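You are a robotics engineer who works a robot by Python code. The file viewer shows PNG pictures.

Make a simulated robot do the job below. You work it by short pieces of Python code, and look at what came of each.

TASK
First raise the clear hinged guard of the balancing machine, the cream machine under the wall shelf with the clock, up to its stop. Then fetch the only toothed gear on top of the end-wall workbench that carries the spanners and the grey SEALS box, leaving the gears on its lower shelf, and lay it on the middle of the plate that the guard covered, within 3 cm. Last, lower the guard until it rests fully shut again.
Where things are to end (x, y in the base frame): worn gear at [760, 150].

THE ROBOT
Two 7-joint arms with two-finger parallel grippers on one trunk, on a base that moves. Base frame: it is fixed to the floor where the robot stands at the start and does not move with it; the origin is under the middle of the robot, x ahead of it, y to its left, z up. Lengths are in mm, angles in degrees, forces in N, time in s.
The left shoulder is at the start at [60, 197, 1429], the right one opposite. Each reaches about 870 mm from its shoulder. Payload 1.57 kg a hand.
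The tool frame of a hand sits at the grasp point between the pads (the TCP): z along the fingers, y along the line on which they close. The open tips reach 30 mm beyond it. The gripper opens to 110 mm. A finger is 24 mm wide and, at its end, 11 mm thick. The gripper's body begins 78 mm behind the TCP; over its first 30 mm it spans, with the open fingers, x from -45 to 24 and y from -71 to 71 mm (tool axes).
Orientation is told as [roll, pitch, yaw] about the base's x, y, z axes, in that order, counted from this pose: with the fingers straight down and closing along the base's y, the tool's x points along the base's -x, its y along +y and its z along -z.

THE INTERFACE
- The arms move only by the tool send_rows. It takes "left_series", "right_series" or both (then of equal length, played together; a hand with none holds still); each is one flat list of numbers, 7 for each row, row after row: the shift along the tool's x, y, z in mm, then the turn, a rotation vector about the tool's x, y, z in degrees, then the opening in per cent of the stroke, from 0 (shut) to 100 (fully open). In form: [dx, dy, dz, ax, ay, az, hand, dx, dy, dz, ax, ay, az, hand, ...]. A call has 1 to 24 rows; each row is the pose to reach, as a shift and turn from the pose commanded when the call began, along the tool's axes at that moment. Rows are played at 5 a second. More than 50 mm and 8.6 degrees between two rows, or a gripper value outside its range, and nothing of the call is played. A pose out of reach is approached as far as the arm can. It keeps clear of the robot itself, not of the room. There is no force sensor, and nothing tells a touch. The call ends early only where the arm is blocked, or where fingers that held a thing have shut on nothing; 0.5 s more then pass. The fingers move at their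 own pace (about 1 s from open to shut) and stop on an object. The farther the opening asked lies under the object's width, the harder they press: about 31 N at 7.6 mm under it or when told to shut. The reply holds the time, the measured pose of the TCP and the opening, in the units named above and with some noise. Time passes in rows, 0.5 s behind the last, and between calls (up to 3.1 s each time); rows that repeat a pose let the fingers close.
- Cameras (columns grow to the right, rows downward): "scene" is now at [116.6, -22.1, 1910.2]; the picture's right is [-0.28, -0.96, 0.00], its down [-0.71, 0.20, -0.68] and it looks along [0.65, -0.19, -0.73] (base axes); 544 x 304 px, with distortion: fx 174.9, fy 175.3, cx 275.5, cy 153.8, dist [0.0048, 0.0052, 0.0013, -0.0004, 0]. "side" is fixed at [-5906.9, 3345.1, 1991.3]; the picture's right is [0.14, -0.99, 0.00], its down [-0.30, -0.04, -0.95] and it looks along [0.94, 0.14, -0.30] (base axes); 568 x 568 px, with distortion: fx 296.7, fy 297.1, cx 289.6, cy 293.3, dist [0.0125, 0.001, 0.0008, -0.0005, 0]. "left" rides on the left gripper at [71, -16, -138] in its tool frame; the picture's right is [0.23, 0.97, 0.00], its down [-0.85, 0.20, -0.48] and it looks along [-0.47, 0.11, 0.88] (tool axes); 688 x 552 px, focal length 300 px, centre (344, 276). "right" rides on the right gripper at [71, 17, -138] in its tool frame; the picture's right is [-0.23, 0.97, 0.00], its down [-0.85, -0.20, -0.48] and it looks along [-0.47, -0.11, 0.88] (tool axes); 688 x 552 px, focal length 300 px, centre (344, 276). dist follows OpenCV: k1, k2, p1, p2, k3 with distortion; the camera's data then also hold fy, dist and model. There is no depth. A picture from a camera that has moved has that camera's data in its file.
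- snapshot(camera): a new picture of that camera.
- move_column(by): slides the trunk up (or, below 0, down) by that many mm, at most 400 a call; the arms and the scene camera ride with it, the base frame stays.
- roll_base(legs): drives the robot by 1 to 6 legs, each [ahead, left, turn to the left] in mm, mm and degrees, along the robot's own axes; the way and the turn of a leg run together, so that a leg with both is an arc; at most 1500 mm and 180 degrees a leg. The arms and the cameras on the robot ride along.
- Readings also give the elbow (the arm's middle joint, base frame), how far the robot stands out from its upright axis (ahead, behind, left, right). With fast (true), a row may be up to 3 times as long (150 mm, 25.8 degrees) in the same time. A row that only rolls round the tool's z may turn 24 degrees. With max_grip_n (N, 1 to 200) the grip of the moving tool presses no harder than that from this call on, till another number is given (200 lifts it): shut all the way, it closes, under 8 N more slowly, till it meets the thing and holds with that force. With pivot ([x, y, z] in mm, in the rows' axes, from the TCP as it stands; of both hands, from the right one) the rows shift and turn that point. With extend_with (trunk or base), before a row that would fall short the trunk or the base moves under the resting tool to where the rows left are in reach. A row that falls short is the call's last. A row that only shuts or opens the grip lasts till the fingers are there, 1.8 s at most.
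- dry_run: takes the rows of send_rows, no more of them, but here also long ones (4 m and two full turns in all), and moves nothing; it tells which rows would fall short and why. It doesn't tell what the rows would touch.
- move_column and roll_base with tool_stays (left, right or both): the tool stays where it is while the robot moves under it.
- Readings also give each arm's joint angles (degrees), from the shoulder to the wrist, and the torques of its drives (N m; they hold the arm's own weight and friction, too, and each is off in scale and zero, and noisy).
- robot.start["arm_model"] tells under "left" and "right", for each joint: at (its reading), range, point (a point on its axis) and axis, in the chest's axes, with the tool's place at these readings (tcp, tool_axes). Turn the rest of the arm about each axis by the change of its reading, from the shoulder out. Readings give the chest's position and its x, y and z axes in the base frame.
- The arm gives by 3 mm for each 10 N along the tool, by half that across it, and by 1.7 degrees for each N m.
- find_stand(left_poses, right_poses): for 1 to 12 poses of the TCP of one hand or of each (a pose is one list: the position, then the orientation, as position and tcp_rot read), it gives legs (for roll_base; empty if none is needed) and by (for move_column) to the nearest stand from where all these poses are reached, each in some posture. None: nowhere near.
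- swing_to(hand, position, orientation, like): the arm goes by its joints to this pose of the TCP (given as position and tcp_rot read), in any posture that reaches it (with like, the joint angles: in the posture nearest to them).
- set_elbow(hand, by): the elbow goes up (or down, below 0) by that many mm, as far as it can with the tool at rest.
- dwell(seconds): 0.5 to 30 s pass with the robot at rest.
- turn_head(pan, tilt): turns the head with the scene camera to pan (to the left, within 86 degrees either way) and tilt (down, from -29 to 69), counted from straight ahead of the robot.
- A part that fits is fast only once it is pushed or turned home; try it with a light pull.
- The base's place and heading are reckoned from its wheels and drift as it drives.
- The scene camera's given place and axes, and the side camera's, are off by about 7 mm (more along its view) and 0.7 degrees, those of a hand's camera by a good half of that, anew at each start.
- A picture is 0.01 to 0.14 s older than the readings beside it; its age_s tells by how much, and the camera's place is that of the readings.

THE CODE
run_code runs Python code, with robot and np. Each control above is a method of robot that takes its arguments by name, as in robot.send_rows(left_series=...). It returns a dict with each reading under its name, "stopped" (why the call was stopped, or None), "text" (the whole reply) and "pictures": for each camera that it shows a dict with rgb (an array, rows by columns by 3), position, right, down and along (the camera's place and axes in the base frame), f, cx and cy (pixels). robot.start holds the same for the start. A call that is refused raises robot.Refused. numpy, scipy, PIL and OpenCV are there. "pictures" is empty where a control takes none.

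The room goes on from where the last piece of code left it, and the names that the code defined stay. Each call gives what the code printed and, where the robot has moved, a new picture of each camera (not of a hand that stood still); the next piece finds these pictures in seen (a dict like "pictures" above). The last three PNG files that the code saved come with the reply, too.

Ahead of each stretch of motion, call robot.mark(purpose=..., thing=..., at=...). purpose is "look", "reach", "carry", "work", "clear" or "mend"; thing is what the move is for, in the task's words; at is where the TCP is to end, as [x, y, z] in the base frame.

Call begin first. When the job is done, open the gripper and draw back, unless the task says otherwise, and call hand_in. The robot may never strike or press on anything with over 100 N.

Request:
begin()

```text
The code runs in /workdir/runs/start0.
t: 0.0
left_position: [397.8, 211.5, 998.5]
left_tcp_rot: [0.0, 0.0, 0.1]
left_opening: 109.8
left_joint angles: [2.3, 60.5, 0.0, 117.3, 0.2, 2.1, -2.5]
left_joint torques: [-0.33, -14.04, 0.01, -1.26, -0.04, 0.0, -0.04]
left_elbow: [348.2, 208.5, 1550.9]
right_position: [376.2, -55.9, 999.0]
right_tcp_rot: [-0.1, 0.1, 0.0]
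right_opening: 110.1
right_joint angles: [-24.5, 60.8, -0.4, 115.5, 5.1, 3.7, 19.2]
right_joint torques: [0.12, -13.29, -0.07, 0.06, 0.09, 0.16, 0.0]
right_elbow: [323.9, -77.8, 1551.4]
trunk travel left (down, up): [-924.0, 66.0]
robot x, y, heading: [2.3, -1.4, -0.1]
stands out: [443.0, 322.0, 296.0, 302.0]
chest position: [3.4, 1.5, 1428.4]
chest axes: [[1.0, 0.0, -0.0025], [0.0, 1.0, -0.0008], [0.0025, 0.0008, 1.0]]
head pan, tilt: [-16.0, 47.1]
at 0 s; pictures: scene, right, left, side
```

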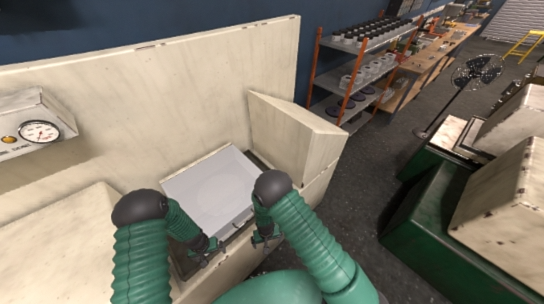

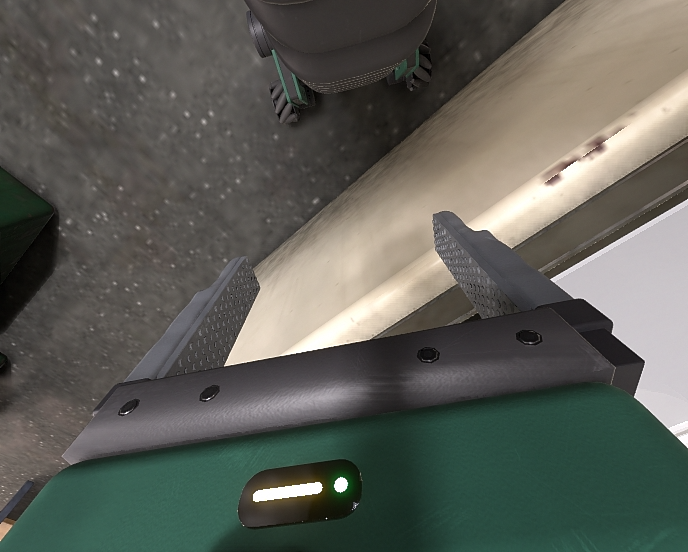

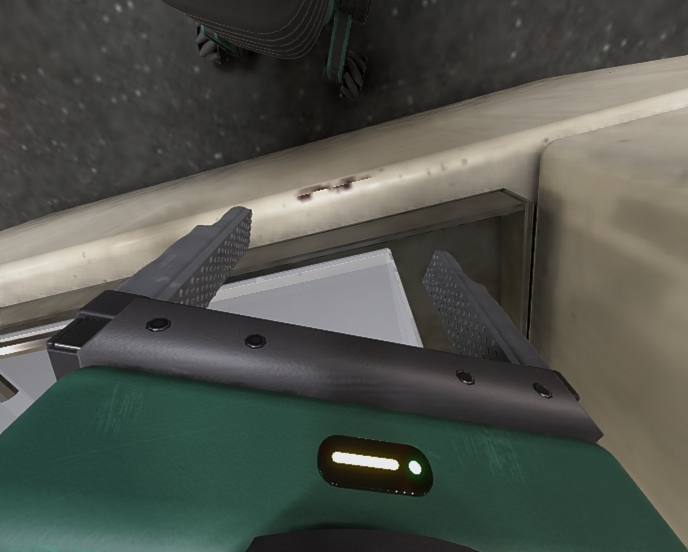

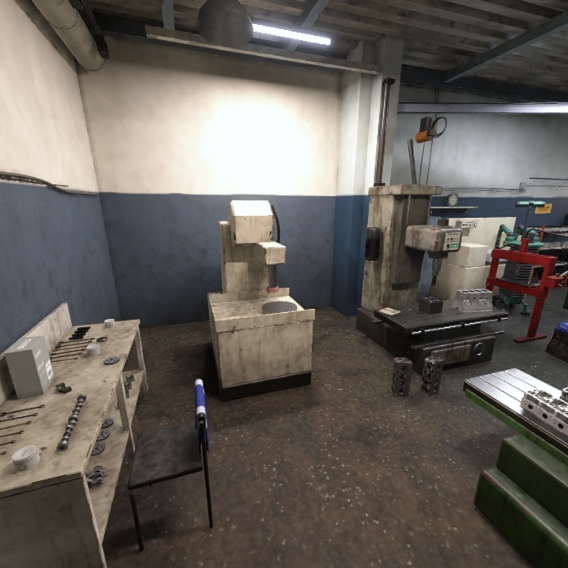

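```python
import numpy as np, cv2
from PIL import Image
S=robot.start
print(S.keys())
for k,v in S.items():
    if k not in('pictures','text'): print(k,v)
for k,p in S['pictures'].items():
    print(k,{a:(b if a!='rgb' else b.shape) for a,b in p.items()})
def up(p,box=None,s=3,name='a.png'):
    im=p['rgb'] if isinstance(p,dict) else p
    if box: im=im[box[1]:box[3],box[0]:box[2]]
    Image.fromarray(cv2.resize(im,None,fx=s,fy=s,interpolation=cv2.INTER_CUBIC)).save(name)
up(S['pictures']['scene'],None,3,'a.png')
up(S['pictures']['side'],(0,270,230,568),5,'b.png')
up(S['pictures']['side'],(340,150,568,450),5,'c.png')
```

```text
dict_keys(['stopped', 'text', 't', 'left_position', 'left_tcp_rot', 'left_opening', 'left_joint angles', 'left_joint torques', 'left_elbow', 'right_position', 'right_tcp_rot', 'right_opening', 'right_joint angles', 'right_joint torques', 'right_elbow', 'trunk travel left (down, up)', 'robot x, y, heading', 'stands out', 'chest position', 'chest axes', 'head pan, tilt', 'pictures', 'arm_model'])
stopped None
t 0.0
left_position [397.8, 211.5, 998.5]
left_tcp_rot [0.0, 0.0, 0.1]
left_opening 109.8
left_joint angles [2.3, 60.5, 0.0, 117.3, 0.2, 2.1, -2.5]
left_joint torques [-0.33, -14.04, 0.01, -1.26, -0.04, 0.0, -0.04]
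left_elbow [348.2, 208.5, 1550.9]
right_position [376.2, -55.9, 999.0]
right_tcp_rot [-0.1, 0.1, 0.0]
right_opening 110.1
right_joint angles [-24.5, 60.8, -0.4, 115.5, 5.1, 3.7, 19.2]
right_joint torques [0.12, -13.29, -0.07, 0.06, 0.09, 0.16, 0.0]
right_elbow [323.9, -77.8, 1551.4]
trunk travel left (down, up) [-924.0, 66.0]
robot x, y, heading [2.3, -1.4, -0.1]
stands out [443.0, 322.0, 296.0, 302.0]
chest position [3.4, 1.5, 1428.4]
chest axes [[1.0, 0.0, -0.0025], [0.0, 1.0, -0.0008], [0.0025, 0.0008, 1.0]]
head pan, tilt [-16.0, 47.1]
arm_model {'left': {'at': [2.32, 60.53, 0.0, 117.26, 0.16, 2.12, -2.48], 'range': [[-129.0, 129.0], [-18.0, 155.0], [-147.0, 147.0], [2.0, 147.0], [-164.0, 164.0], [-115.0, 115.0], [-172.0, 172.0]], 'point': [[56.7, 196.2, -98.7], [56.4, 196.1, 1.3], [137.4, 199.4, 47.3], [343.8, 207.7, 123.9], [383.3, 209.4, 26.4], [391.9, 209.9, -183.8], [392.2, 209.9, -253.8]], 'axis': [[-0.0025, -0.0008, 1.0], [-0.0406, 0.9992, 0.0007], [-0.8687, -0.0349, -0.4942], [-0.0406, 0.9992, 0.0007], [-0.0411, -0.0023, 0.9992], [-0.0433, 0.9991, 0.0005], [-0.0041, -0.0007, 1.0]], 'slides': [False, False, False, False, False, False, False], 'tcp': [392.9, 210.0, -426.8], 'tool_axes': [[-1.0, 0.0001, -0.0041], [0.0001, 1.0, 0.0007], [0.0041, 0.0007, -1.0]]}, 'right': {'at': [-24.53, 60.81, -0.43, 115.47, 5.14, 3.66, 19.19], 'range': [[-129.0, 129.0], [-18.0, 155.0], [-147.0, 147.0], [2.0, 147.0], [-164.0, 164.0], [-115.0, 115.0], [-172.0, 172.0]], 'point': [[56.7, -198.2, -99.0], [56.4, -198.3, 1.0], [130.3, -164.5, 46.6], [318.7, -78.8, 122.2], [357.3, -62.1, 25.8], [370.8, -57.6, -184.1], [371.1, -57.5, -254.1]], 'axis': [[0.0025, 0.0008, -1.0], [-0.4151, 0.9098, -0.0003], [0.793, 0.3621, 0.4899], [-0.4118, 0.9113, -0.0069], [0.0643, 0.0215, -0.9977], [-0.3287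, 0.9444, -0.0008], [0.0041, 0.0006, -1.0]], 'slides': [False, False, False, False, False, False, False], 'tcp': [371.8, -57.4, -427.1], 'tool_axes': [[-1.0, 0.0, -0.0041], [0.0, 1.0, 0.0006], [0.0041, 0.0006, -1.0]]}}
scene {'position': array([ 116.6,  -22.1, 1910.2]), 'right': array([-0.2764, -0.961 ,  0.0014]), 'down': array([-0.7058,  0.202 , -0.679 ]), 'along': array([ 0.6522, -0.1887, -0.7342]), 'f': 174.9, 'cx': 275.5, 'cy': 153.8, 'fy': 175.3, 'dist': array([ 0.0048,  0.0052,  0.0013, -0.0004,  0.    ]), 'model': 'radial', 'age_s': 0.133, 'rgb': (304, 544, 3)}
right {'position': array([ 305.4,  -39.2, 1137.3]), 'right': array([ 2.27e-01,  9.74e-01, -6.00e-04]), 'down': array([ 0.8556, -0.199 ,  0.4778]), 'along': array([ 0.4653, -0.1089, -0.8784]), 'f': 300.0, 'cx': 344.0, 'cy': 276.0, 'age_s': 0.127, 'rgb': (552, 688, 3)}
left {'position': array([ 326.4,  193.6, 1137.7]), 'right': array([-2.270e-01,  9.739e-01,  2.000e-04]), 'down': array([0.8556, 0.1994, 0.4778]), 'along': array([ 0.4653,  0.1087, -0.8785]), 'f': 300.0, 'cx': 344.0, 'cy': 276.0, 'age_s': 0.099, 'rgb': (552, 688, 3)}
side {'position': array([-5906.9,  3345.1,  1991.3]), 'right': array([ 0.1442, -0.9896,  0.    ]), 'down': array([-0.2963, -0.0432, -0.9541]), 'along': array([ 0.9442,  0.1375, -0.2994]), 'f': 296.7, 'cx': 289.6, 'cy': 293.3, 'fy': 297.1, 'dist': array([ 0.0125,  0.001 ,  0.0008, -0.0005,  0.    ]), 'model': 'radial', 'age_s': 0.101, 'rgb': (568, 568, 3)}
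at 0 s; pictures: a.png, b.png, c.png
```

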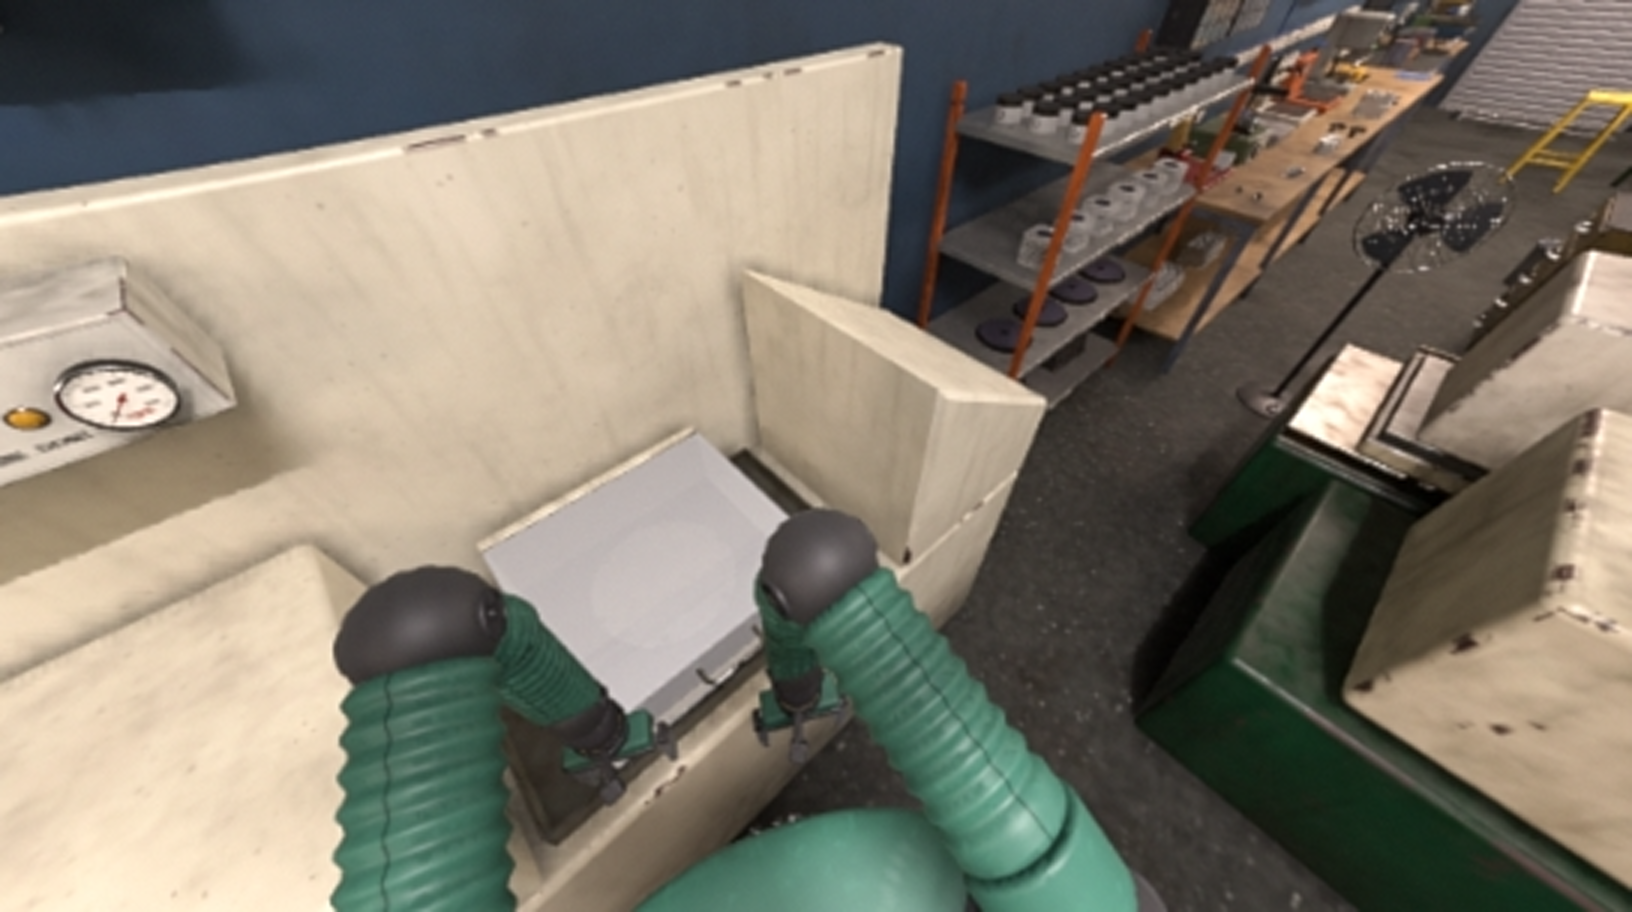

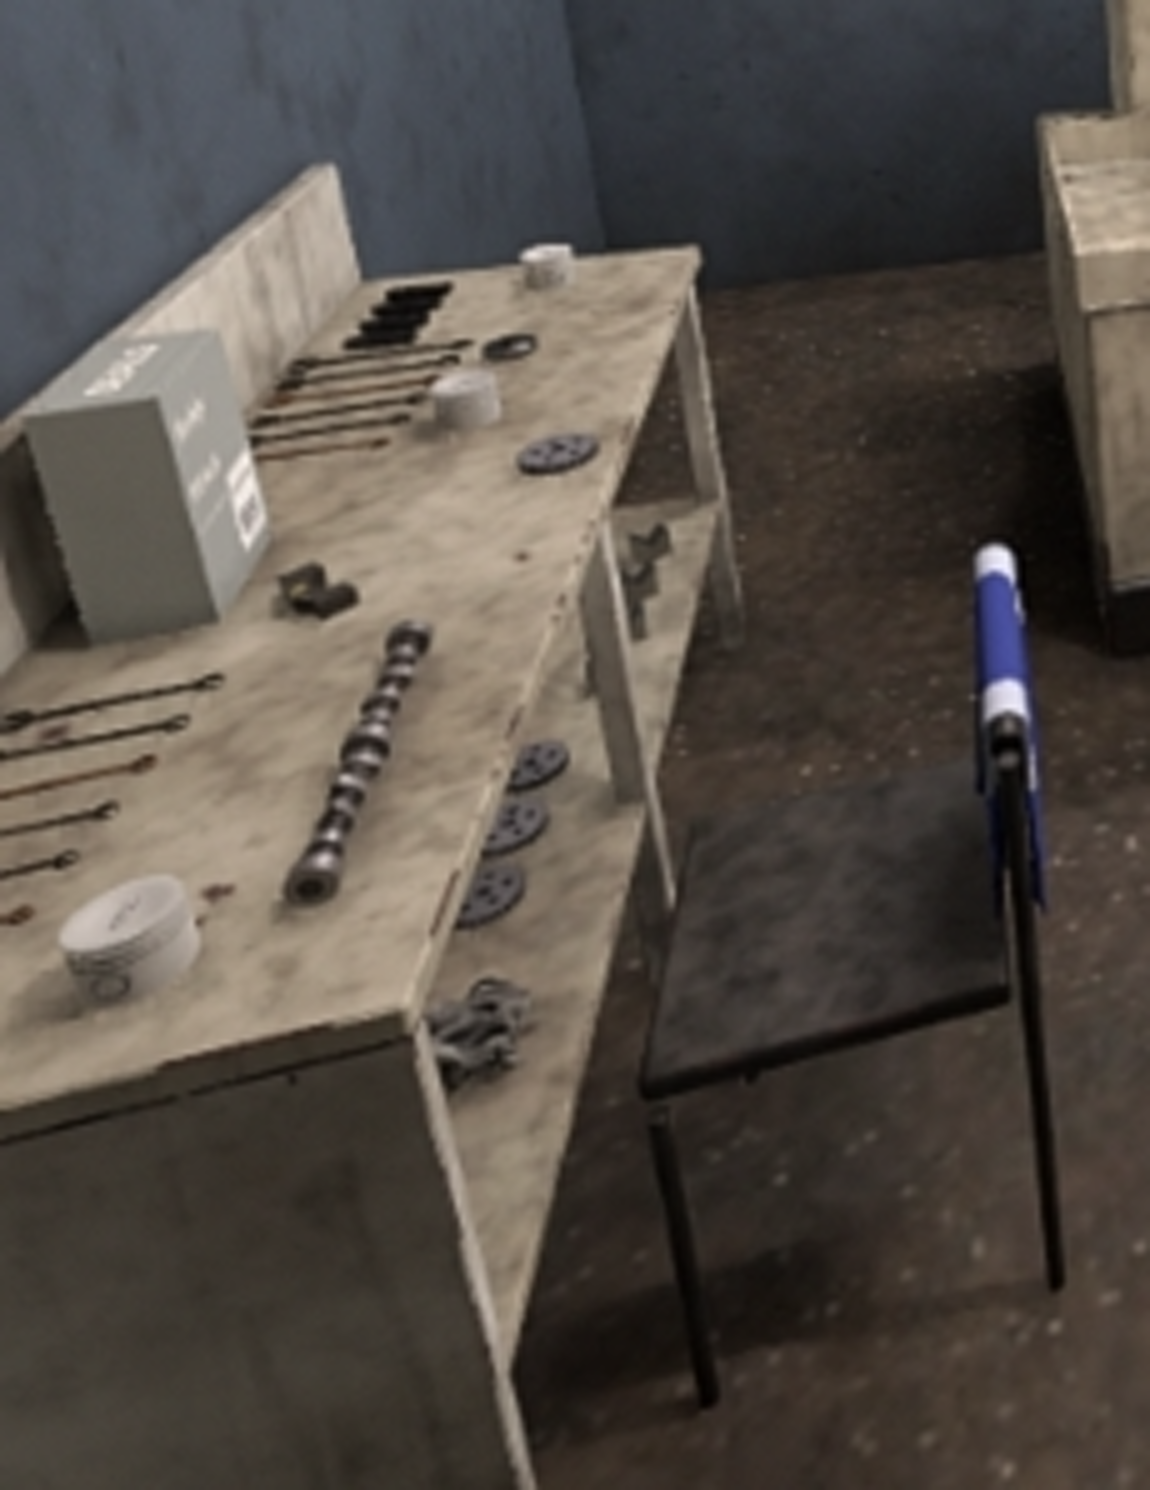

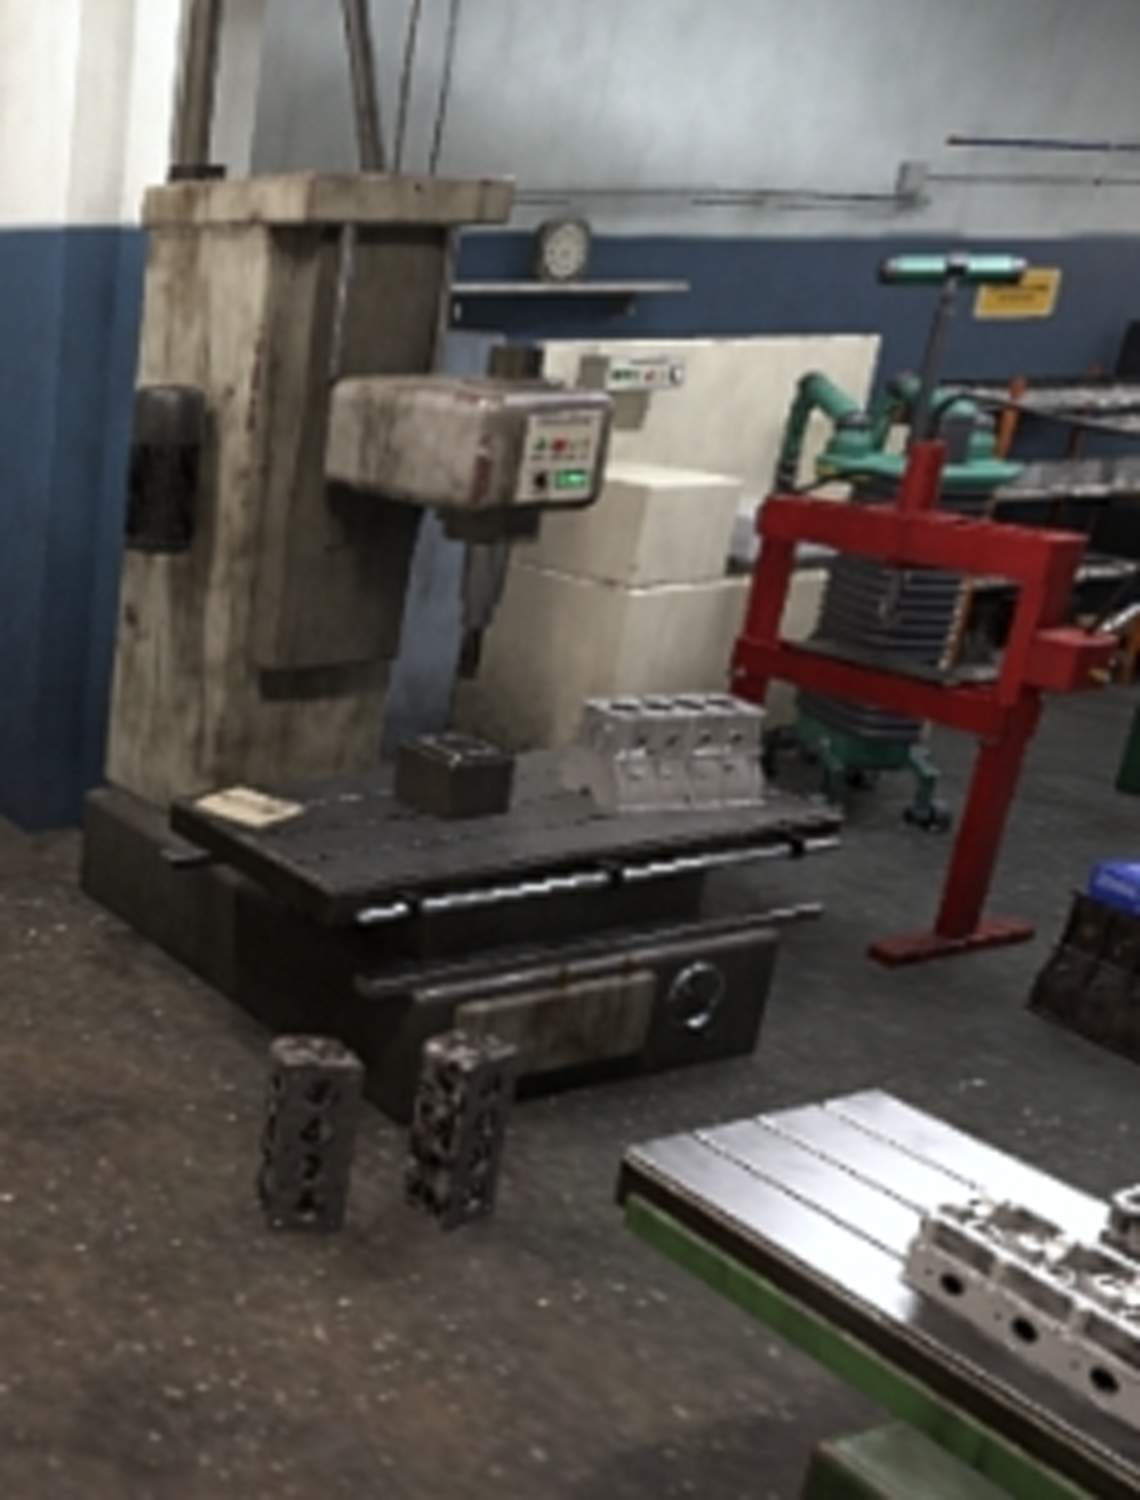

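```python
from scipy.spatial.transform import Rotation as Rot
np.set_printoptions(precision=1,suppress=True)
def Kof(p): return np.array([[p['f'],0,p['cx']],[0,p.get('fy',p['f']),p['cy']],[0,0,1.]])
def Dof(p): return np.array(p.get('dist',np.zeros(5)),float)
def Rof(p): return np.array([p['right'],p['down'],p['along']],float)
def ray(p,u,v):
    n=cv2.undistortPoints(np.array([[[u,v]]],float),Kof(p),Dof(p))[0,0]
    d=Rof(p).T@np.array([n[0],n[1],1.]); return np.array(p['position'],float),d/np.linalg.norm(d)
def onz(p,u,v,z=0):
    o,d=ray(p,u,v); return o+d*(z-o[2])/d[2]
def proj(p,X):
    X=np.atleast_2d(np.array(X,float)); c=(X-np.array(p['position']))@Rof(p).T
    uv,_=cv2.projectPoints(c.reshape(-1,1,3),np.zeros(3),np.zeros(3),Kof(p),Dof(p)); return uv.reshape(-1,2)
def tri(obs):
    A=np.zeros((3,3));b=np.zeros(3);rs=[]
    for p,u,v in obs:
        o,d=ray(p,u,v);M=np.eye(3)-np.outer(d,d);A+=M;b+=M@o;rs.append((o,M))
    X=np.linalg.solve(A,b); return X,[round(float(np.linalg.norm(M@(X-o))),1) for o,M in rs]
def crop(p,box,s,name,grid=10,marks=None,gain=1.0):
    im=p['rgb'] if isinstance(p,dict) else p
    x0,y0,x1,y1=box
    c=cv2.resize(im[y0:y1,x0:x1],None,fx=s,fy=s,interpolation=cv2.INTER_CUBIC)
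    c=np.clip(c.astype(float)*gain,0,255).astype(np.uint8).copy()
    if grid:
        for x in range((x0+grid-1)//grid*grid,x1,grid):
            X=int((x-x0+.5)*s); cv2.line(c,(X,0),(X,8),(255,255,0),1); cv2.putText(c,str(x),(X-12,20),0,.38,(255,255,0),1)
            for y in range((y0+grid-1)//grid*grid,y1,grid):
                cv2.circle(c,(X,int((y-y0+.5)*s)),1,(255,255,0),-1)
        for y in range((y0+grid-1)//grid*grid,y1,grid):
            Y=int((y-y0+.5)*s); cv2.line(c,(0,Y),(8,Y),(255,255,0),1); cv2.putText(c,str(y),(10,Y+4),0,.38,(255,255,0),1)
    if marks is not None:
        for u,v in marks:
            cv2.drawMarker(c,(int((u-x0+.5)*s),int((v-y0+.5)*s)),(255,0,0),cv2.MARKER_CROSS,10,1)
    Image.fromarray(c).save(name)
def avgsnap(cam,n=6):
    ps=[robot.snapshot(camera=cam)['pictures'][cam] for i in range(n)]
    p=dict(ps[-1]); p['rgb']=np.mean([q['rgb'].astype(float) for q in ps],0).round().astype(np.uint8)
    for k in('position','right','down','along'): p[k]=np.mean([q[k] for q in ps],0)
    return p
P0={c:avgsnap(c,4) for c in('scene','left','right','side')}
crop(P0['scene'],(145,130,305,290),7,'a.png')
crop(P0['left'],(0,150,560,440),2.5,'b.png',grid=20)
crop(P0['right'],(380,120,688,460),3,'c.png',grid=20)
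print(robot.snapshot(camera='scene')['text'])
```

```text
taken
at 0 s; pictures: a.png, b.png, c.png
```

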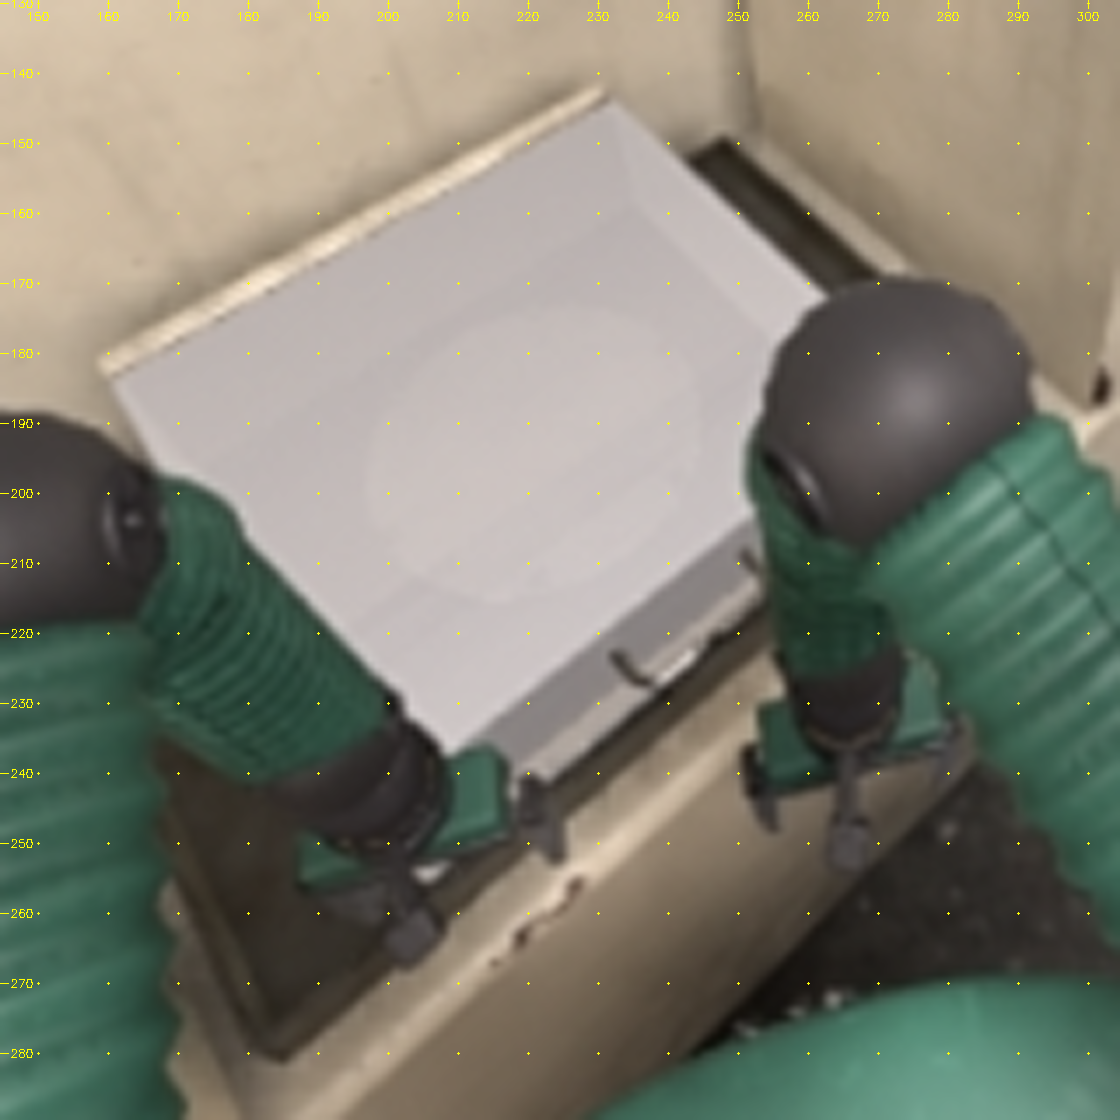

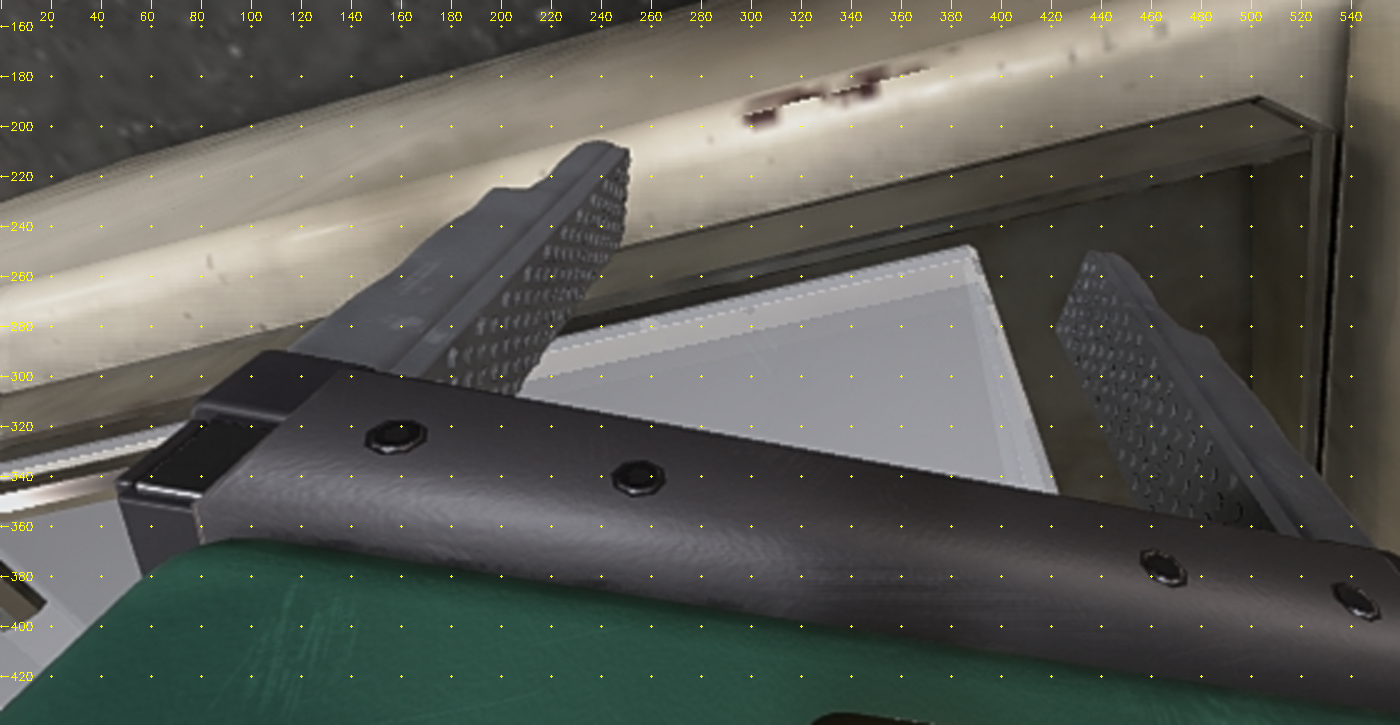

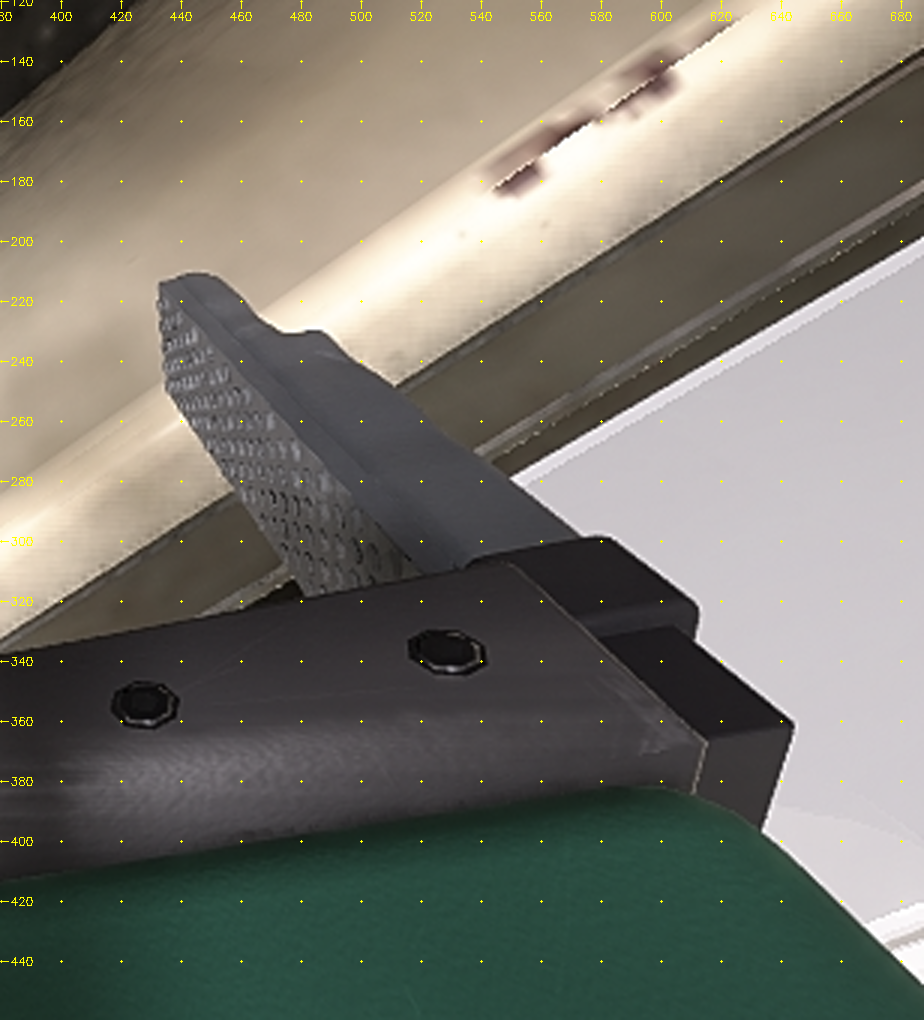

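```python
sc,L,R,sd=[P0[k] for k in('scene','left','right','side')]
print('stain1',tri([(L,303,197),(R,552,181),(sc,226.7,256)]))
print('stain2',tri([(L,348,183),(R,600,145),(sc,219,263.5)]))
print('tray corner top',tri([(L,531,201),(sc,184.5,281)]))
print('guard front-left bottom corner',tri([(L,389,248),(sc,205,255.5)]))
for z in (850,880,900,930,950,980,1000):
    print(z,'hinge L',onz(sc,160,183,z),'hinge R',onz(sc,231.5,143.5,z),'plate',onz(sc,221,194,z),'front',onz(sc,212,235,z),onz(sc,251,204.3,z),'handle',onz(sc,232.5,223,z),onz(sc,237,227.5,z),onz(sc,250.5,208.5,z))
print('top back panel dir',onz(sc,0,68,1500),onz(sc,297,14,1500))
print('floor', onz(L,0,231),onz(L,540,79),onz(R,255,268),onz(R,565,2))
```

```text
stain1 (array([423.4, 168.4, 799.1]), [5.5, 2.4, 7.9])
stain2 (array([397.1, 212.8, 800.6]), [5.9, 3.3, 9.0])
tray corner top (array([352.4, 348.4, 906.3]), [0.6, 0.6])
guard front-left bottom corner (array([508.9, 319.5, 663.7]), [4.7, 4.7])
850 hinge L [1014.  574.  850.] hinge R [1281.5   40.6  850. ] plate [803.6 164.2 850. ] front [548.4 232.8 850. ] [673.  -17.8 850. ] handle [584.7 111.7 850. ] [550.5  89.1 850. ] [645.5  -9.4 850. ]
880 hinge L [988.6 557.2 880. ] hinge R [1248.5   38.8  880. ] plate [784.2 158.9 880. ] front [536.2 225.6 880. ] [657.3 -17.9 880. ] handle [571.4 107.9 880. ] [538.3  85.9 880. ] [630.5  -9.8 880. ]
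900 hinge L [971.7 545.9 900. ] hinge R [1226.6   37.6  900. ] plate [771.2 155.4 900. ] front [528.  220.8 900. ] [646.8 -18.  900. ] handle [562.6 105.4 900. ] [530.1  83.8 900. ] [620.6 -10.  900. ]
930 hinge L [946.3 529.  930. ] hinge R [1193.6   35.8  930. ] plate [751.8 150.2 930. ] front [515.8 213.6 930. ] [631.  -18.1 930. ] handle [549.3 101.6 930. ] [517.8  80.7 930. ] [605.6 -10.4 930. ]
950 hinge L [929.4 517.8 950. ] hinge R [1171.6   34.7  950. ] plate [738.8 146.6 950. ] front [507.7 208.8 950. ] [620.5 -18.2 950. ] handle [540.5  99.  950. ] [509.6  78.6 950. ] [595.6 -10.6 950. ]
980 hinge L [904.  500.9 980. ] hinge R [1138.7   32.9  980. ] plate [719.4 141.4 980. ] front [495.5 201.5 980. ] [604.8 -18.3 980. ] handle [527.3  95.3 980. ] [497.3  75.4 980. ] [580.6 -11.  980. ]
1000 hinge L [ 887.1  489.7 1000. ] hinge R [1116.7   31.7 1000. ] plate [ 706.4  137.9 1000. ] front [ 487.3  196.7 1000. ] [ 594.3  -18.4 1000. ] handle [ 518.4   92.7 1000. ] [ 489.2   73.3 1000. ] [ 570.7  -11.2 1000. ]
top back panel dir [1499.  1126.3 1500. ] [ 2616.  -1012.3  1500. ]
floor [ 1041.4 -1048.9     0. ] [ 92.7 779.6   0. ] [ 784.3 -540.3    0. ] [176.6 644.2   0. ]
at 0 s; pictures: none, as the robot has not moved
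```

```python
TH=np.radians(27.6)
def setM(th):
    global TH,Nn,Tt,RM
    TH=th;Nn=np.array([np.cos(TH),np.sin(TH),0]);Tt=np.array([-np.sin(TH),np.cos(TH),0]);RM=np.array([Nn,Tt,[0,0,1.]])
setM(TH)
def toM(X): return np.array(X,float)@RM.T
def frM(X): return np.array(X,float)@RM
def onM(p,u,v,ax,val):
    o,d=ray(p,u,v);o=toM(o);d=toM(d);return o+d*(val-o[ax])/d[ax]
print('stain',toM([423.4,168.4,799]),toM([397,212.8,800.6]),'goal',toM([760,150,0]))
print('LR only',toM(tri([(L,303,197),(R,552,181)])[0]),toM(tri([(L,348,183),(R,600,145)])[0]))
def line_nz(p,u,v):
    o,d=ray(p,u,v);o=toM(o);d=toM(d);return o[[0,2]],d[0]/-d[2]
for nm,p,pts in [('L guard bottom',L,[(389,248),(225,285),(0,337)]),('R guard bottom',R,[(550,279),(687,199)]),('sc guard bottom',sc,[(223,242),(250,216.5),(206,255.5)]),
  ('sc guard top',sc,[(212,235),(251,204.3)]),('sc guard mid',sc,[(219,238.5),(250,212.5)]),('L mid',L,[(385,263),(212,302)]),
  ('L tray bottom',L,[(504,189),(250,249),(0,307)]),('R tray bottom',R,[(687,135),(380,335)]),('sc tray',sc,[(184.5,281),(230,240.5)]),
  ('L tray top',L,[(524,203),(240,272)]),('R tray top',R,[(687,181),(540,269)]),
  ('L handle',L,[(0,349),(40,340)]),('R ???',R,[(668,432),(687,421)]),('sc handle',sc,[(237,227.5),(247,220.5)])]:
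    print(nm,[(a,round(b,4)) for a,b in [line_nz(p,*q) for q in pts]])
crop(sd,(420,190,568,340),8,'a.png',gain=1.3,marks=proj(sd,[S['left_elbow'],S['right_elbow'],sc['position'],[0,0,0],S['left_position']]))
crop(L,(0,280,120,440),6,'b.png',grid=20)
crop(sc,(0,60,200,304),5,'c.png')
```

```text
stain [453.2 -46.9 799. ] [450.4   4.7 800.6] goal [ 743.  -219.2    0. ]
LR only [449.2 -45.9 798.9] [447.1   6.9 797.9]
L guard bottom [(array([ 379. , 1137.7]), np.float64(0.4559)), (array([ 379. , 1137.7]), np.float64(0.4502)), (array([ 379. , 1137.7]), np.float64(0.4465))]
R guard bottom [(array([ 252.5, 1137.3]), np.float64(0.9342)), (array([ 252.5, 1137.3]), np.float64(0.9353))]
sc guard bottom [(array([  93.1, 1910.2]), np.float64(0.4006)), (array([  93.1, 1910.2]), np.float64(0.4107)), (array([  93.1, 1910.2]), np.float64(0.4055))]
sc guard top [(array([  93.1, 1910.2]), np.float64(0.4723)), (array([  93.1, 1910.2]), np.float64(0.467))]
sc guard mid [(array([  93.1, 1910.2]), np.float64(0.4304)), (array([  93.1, 1910.2]), np.float64(0.4299))]
L mid [(array([ 379. , 1137.7]), np.float64(0.5116)), (array([ 379. , 1137.7]), np.float64(0.5093))]
L tray bottom [(array([ 379. , 1137.7]), np.float64(0.3436)), (array([ 379. , 1137.7]), np.float64(0.334)), (array([ 379. , 1137.7]), np.float64(0.3182))]
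R tray bottom [(array([ 252.5, 1137.3]), np.float64(0.7201)), (array([ 252.5, 1137.3]), np.float64(0.7281))]
sc tray [(array([  93.1, 1910.2]), np.float64(0.3798)), (array([  93.1, 1910.2]), np.float64(0.3812))]
L tray top [(array([ 379. , 1137.7]), np.float64(0.4079)), (array([ 379. , 1137.7]), np.float64(0.4121))]
R tray top [(array([ 252.5, 1137.3]), np.float64(0.8705)), (array([ 252.5, 1137.3]), np.float64(0.8682))]
L handle [(array([ 379. , 1137.7]), np.float64(0.5023)), (array([ 379. , 1137.7]), np.float64(0.5031))]
R ??? [(array([ 252.5, 1137.3]), np.float64(2.2405)), (array([ 252.5, 1137.3]), np.float64(2.2059))]
sc handle [(array([  93.1, 1910.2]), np.float64(0.4113)), (array([  93.1, 1910.2]), np.float64(0.4041))]
at 0 s; pictures: a.png, b.png, c.png
```

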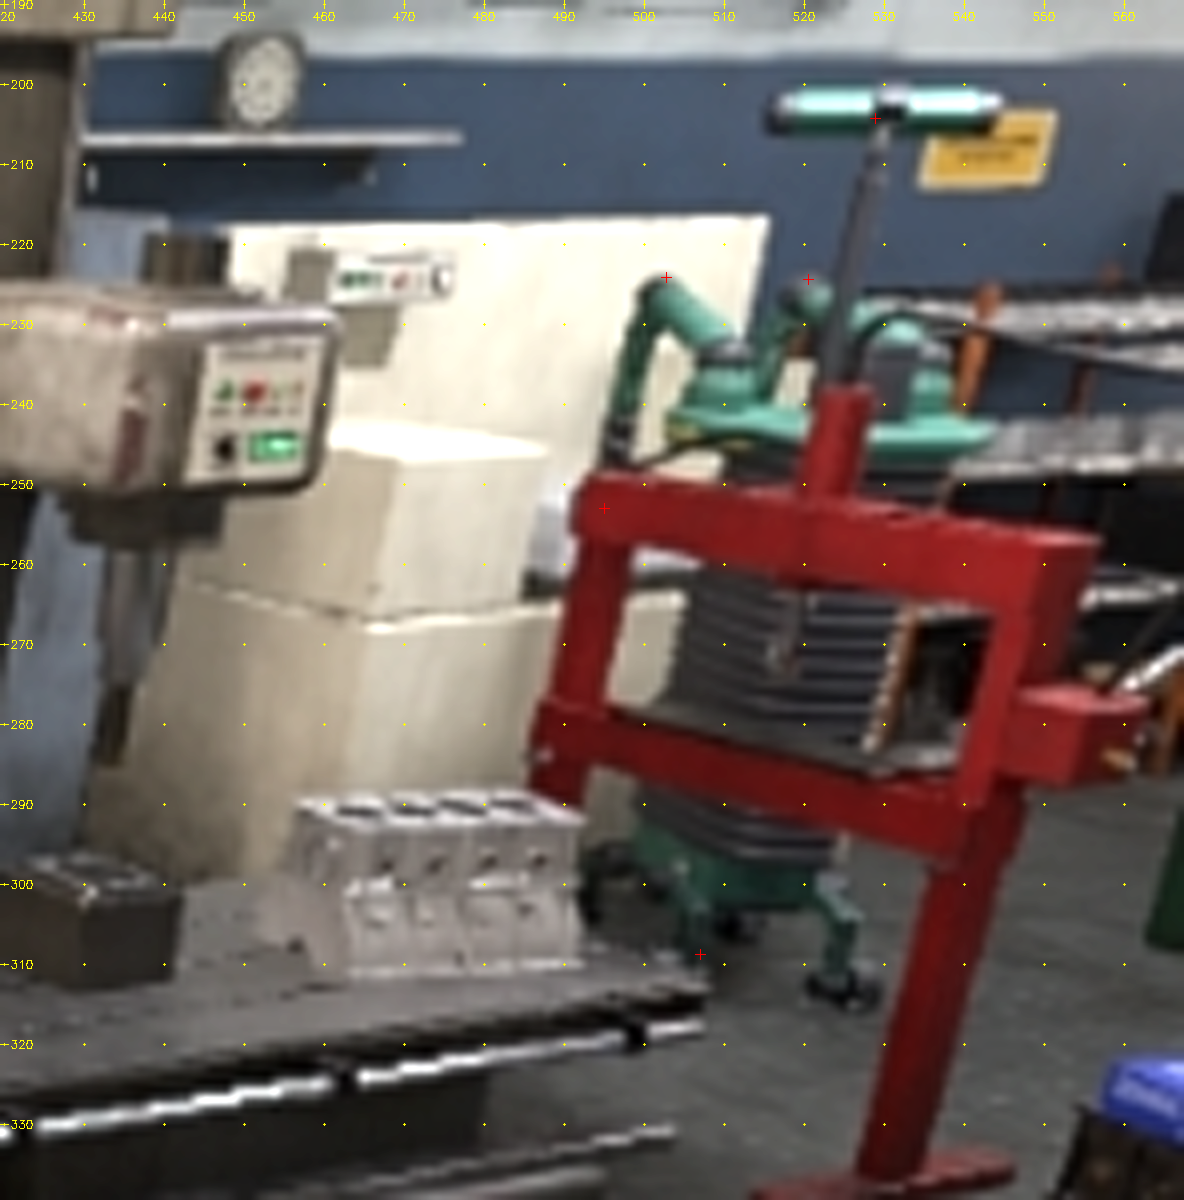

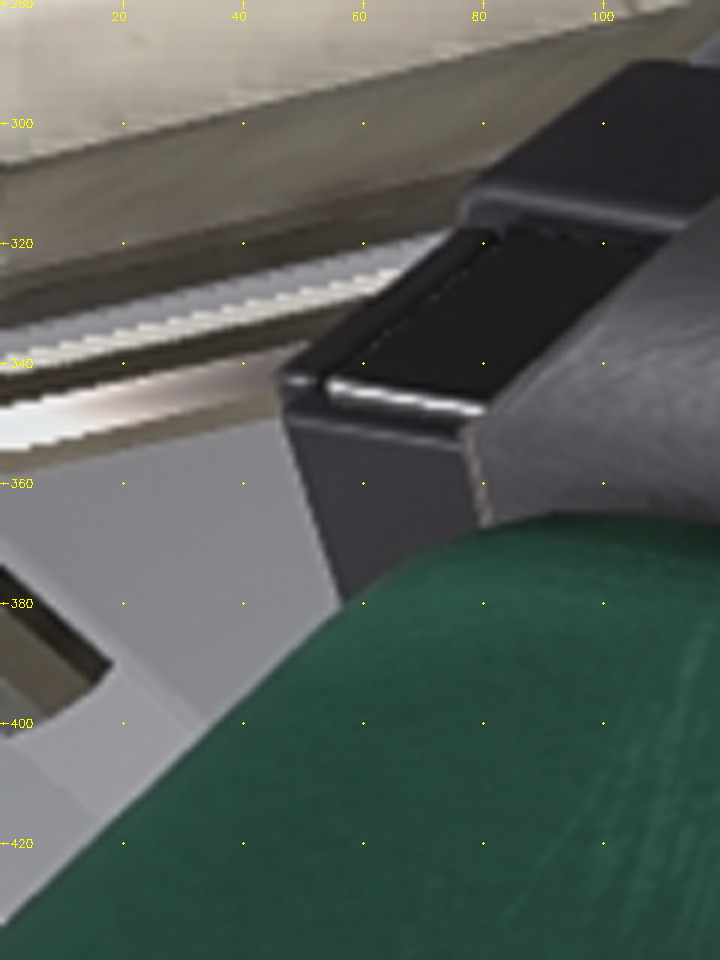

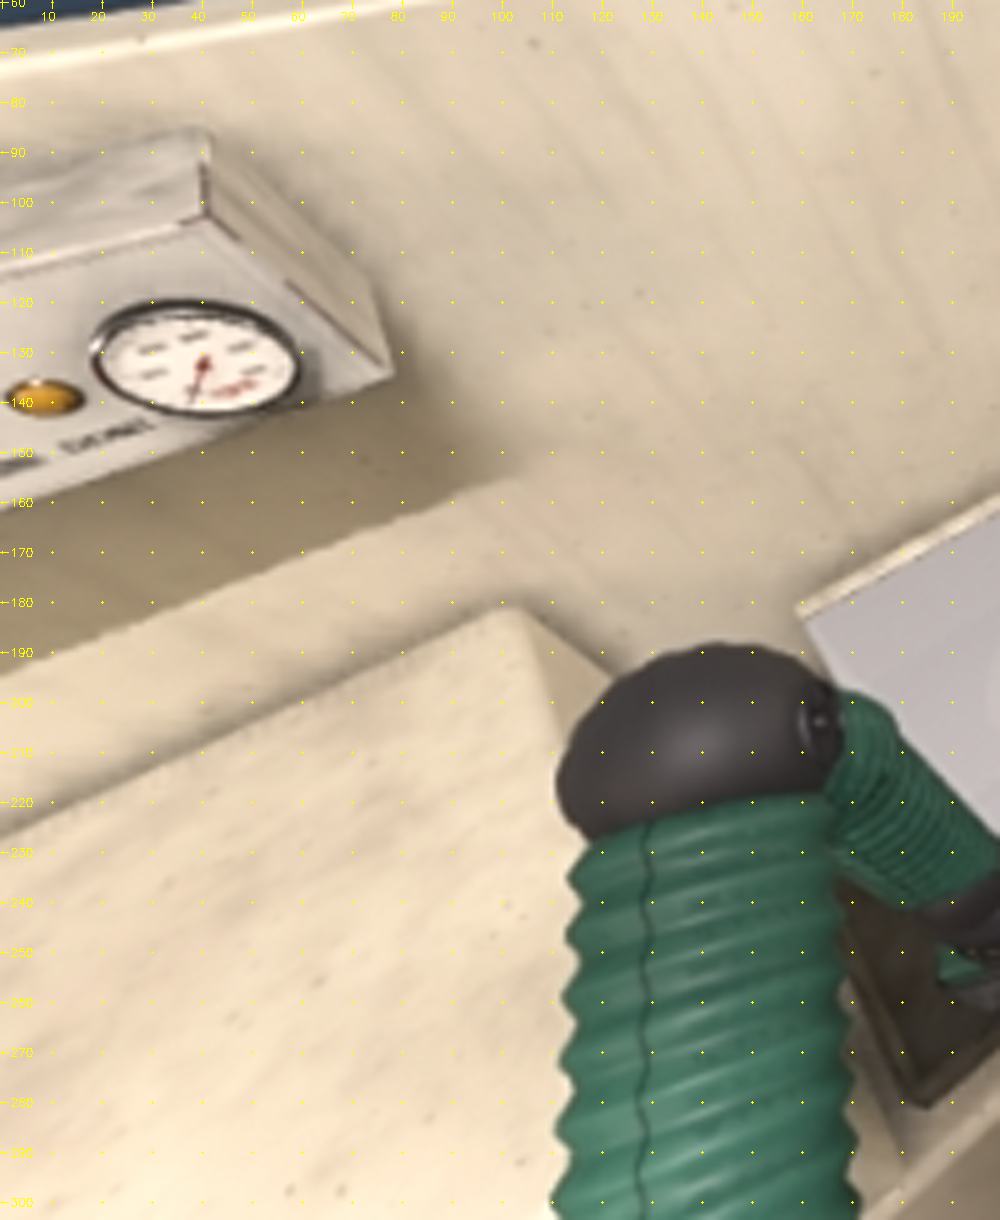

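```python
print('wall inner bottom',onM(sc,253,149,2,815),onM(sc,301,189,2,815))
print('tray far right',onM(sc,248,149.5,2,863),'near left',onM(sc,184.5,281,2,863))
print('hinge',onM(sc,160.5,183.5,2,1024),onM(sc,231.5,143.5,2,1024),onM(sc,230,141.5,2,1024))
print('front top',onM(sc,212,235,2,1024))
print('housing far corner',[onM(sc,103,181,2,z) for z in (1150,1200,1250)])
print('L housing',onM(L,540,150,2,815),onM(L,531,201,2,863),onM(L,389,248,2,877))
print('wheels',onz(R,287,110,50),onz(R,420,70,50),onz(L,352,80,50),onz(L,210,48,50), onz(R,285,124,50),onz(L,355,99,50))
print('side cam M',toM(sd['position']))
for nm,uv in dict(bench_near_leg=(106,567),bench_far_leg=(148,399),chair1=(141,550),chair2=(211,527),mach_fl=(219,402),mach_fr=(311,384),head1=(400,395),head2=(431,395),drill_fl=(422,375),drill_fr=(491,360),drill_bl=(356,327),press_foot1=(514,342),press_foot2=(546,337),block=(546,351),block2=(567,363),green1=(474,503),green2=(537,567),corner=(122,329),wall=(333,307),robot=(508,309),greenfar=(563,307)).items():
    print(nm,onM(sd,*uv,2,0))
for z in (800,850,900,950):
    print(z,'gear',onM(sd,111.2,360,2,z),'corners',onM(sd,83,473,2,z),onM(sd,139,319.5,2,z),'table',onM(sd,465,380,2,z),onM(sd,515,368,2,z))
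```

```text
wall inner bottom [1001.8 -670.6  815. ] [ 449.7 -669.3  815. ]
tray far right [ 986.2 -610.6  863. ] near left [490.8 154.9 863. ]
hinge [ 983.1   19.6 1024. ] [ 980.3 -478.3 1024. ] [1005.7 -482.3 1024. ]
front top [ 511.7  -52.  1024. ]
housing far corner [array([1074.2,  210.4, 1150. ]), array([1009.7,  191.7, 1200. ]), array([ 945.1,  173. , 1250. ])]
L housing [459.3 201.5 815. ] [490.7 168.8 863. ] [497.8  33.5 877. ]
wheels [ 256.6 -214.1   50. ] [247.1 208.1  50. ] [235.3 197.6  50. ] [ 253.2 -225.    50. ] [ 292.9 -232.9   50. ] [281.6 218.7  50. ]
side cam M [-3684.9  5701.1  1991.3]
bench_near_leg [-2235.1  6295.7     0. ]
bench_far_leg [-690.5 6224.     0. ]
chair1 [-2209.6  6120.4     0. ]
chair2 [-2218.4  5717.5     0. ]
mach_fl [-990.2 5529.6    0. ]
mach_fr [-1017.4  4508.4     0. ]
head1 [-1512.8  3686.7    -0. ]
head2 [-1620.3  3373.1    -0. ]
drill_fl [-1284.   3185.3     0. ]
drill_fr [-1295.   2081.5    -0. ]
drill_bl [ 197.4 3182.2    0. ]
press_foot1 [-1027.4  1279.9     0. ]
press_foot2 [-1064.5   654.9     0. ]
block [-1360.2  1140.2     0. ]
block2 [-1657.7  1238.1     0. ]
green1 [-2651.6  3993.9     0. ]
green2 [-3039.5  3986.9     0. ]
corner [1387.2 6792.8    0. ]
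wall [1181.1 3096.8    0. ]
robot [-12.7  -9.    0. ]
greenfar [ -276.1 -1118.6     0. ]
800 gear [-1276.5  6330.    800. ] corners [-2369.6  6238.8   800. ] [-441.3 6230.2  800. ] table [-2394.3  3959.6   800. ] [-2396.4  3476.6   800. ]
850 gear [-1377.6  6303.6   850. ] corners [-2424.8  6216.2   850. ] [-577.4 6208.   850. ] table [-2448.5  4032.7   850. ] [-2450.5  3569.9   850. ]
900 gear [-1478.7  6277.2   900. ] corners [-2480.   6193.6   900. ] [-713.6 6185.8  900. ] table [-2502.6  4105.8   900. ] [-2504.6  3663.3   900. ]
950 gear [-1579.8  6250.8   950. ] corners [-2535.2  6171.1   950. ] [-849.7 6163.6  950. ] table [-2556.8  4178.9   950. ] [-2558.6  3756.7   950. ]
at 0 s; pictures: none, as the robot has not moved
```

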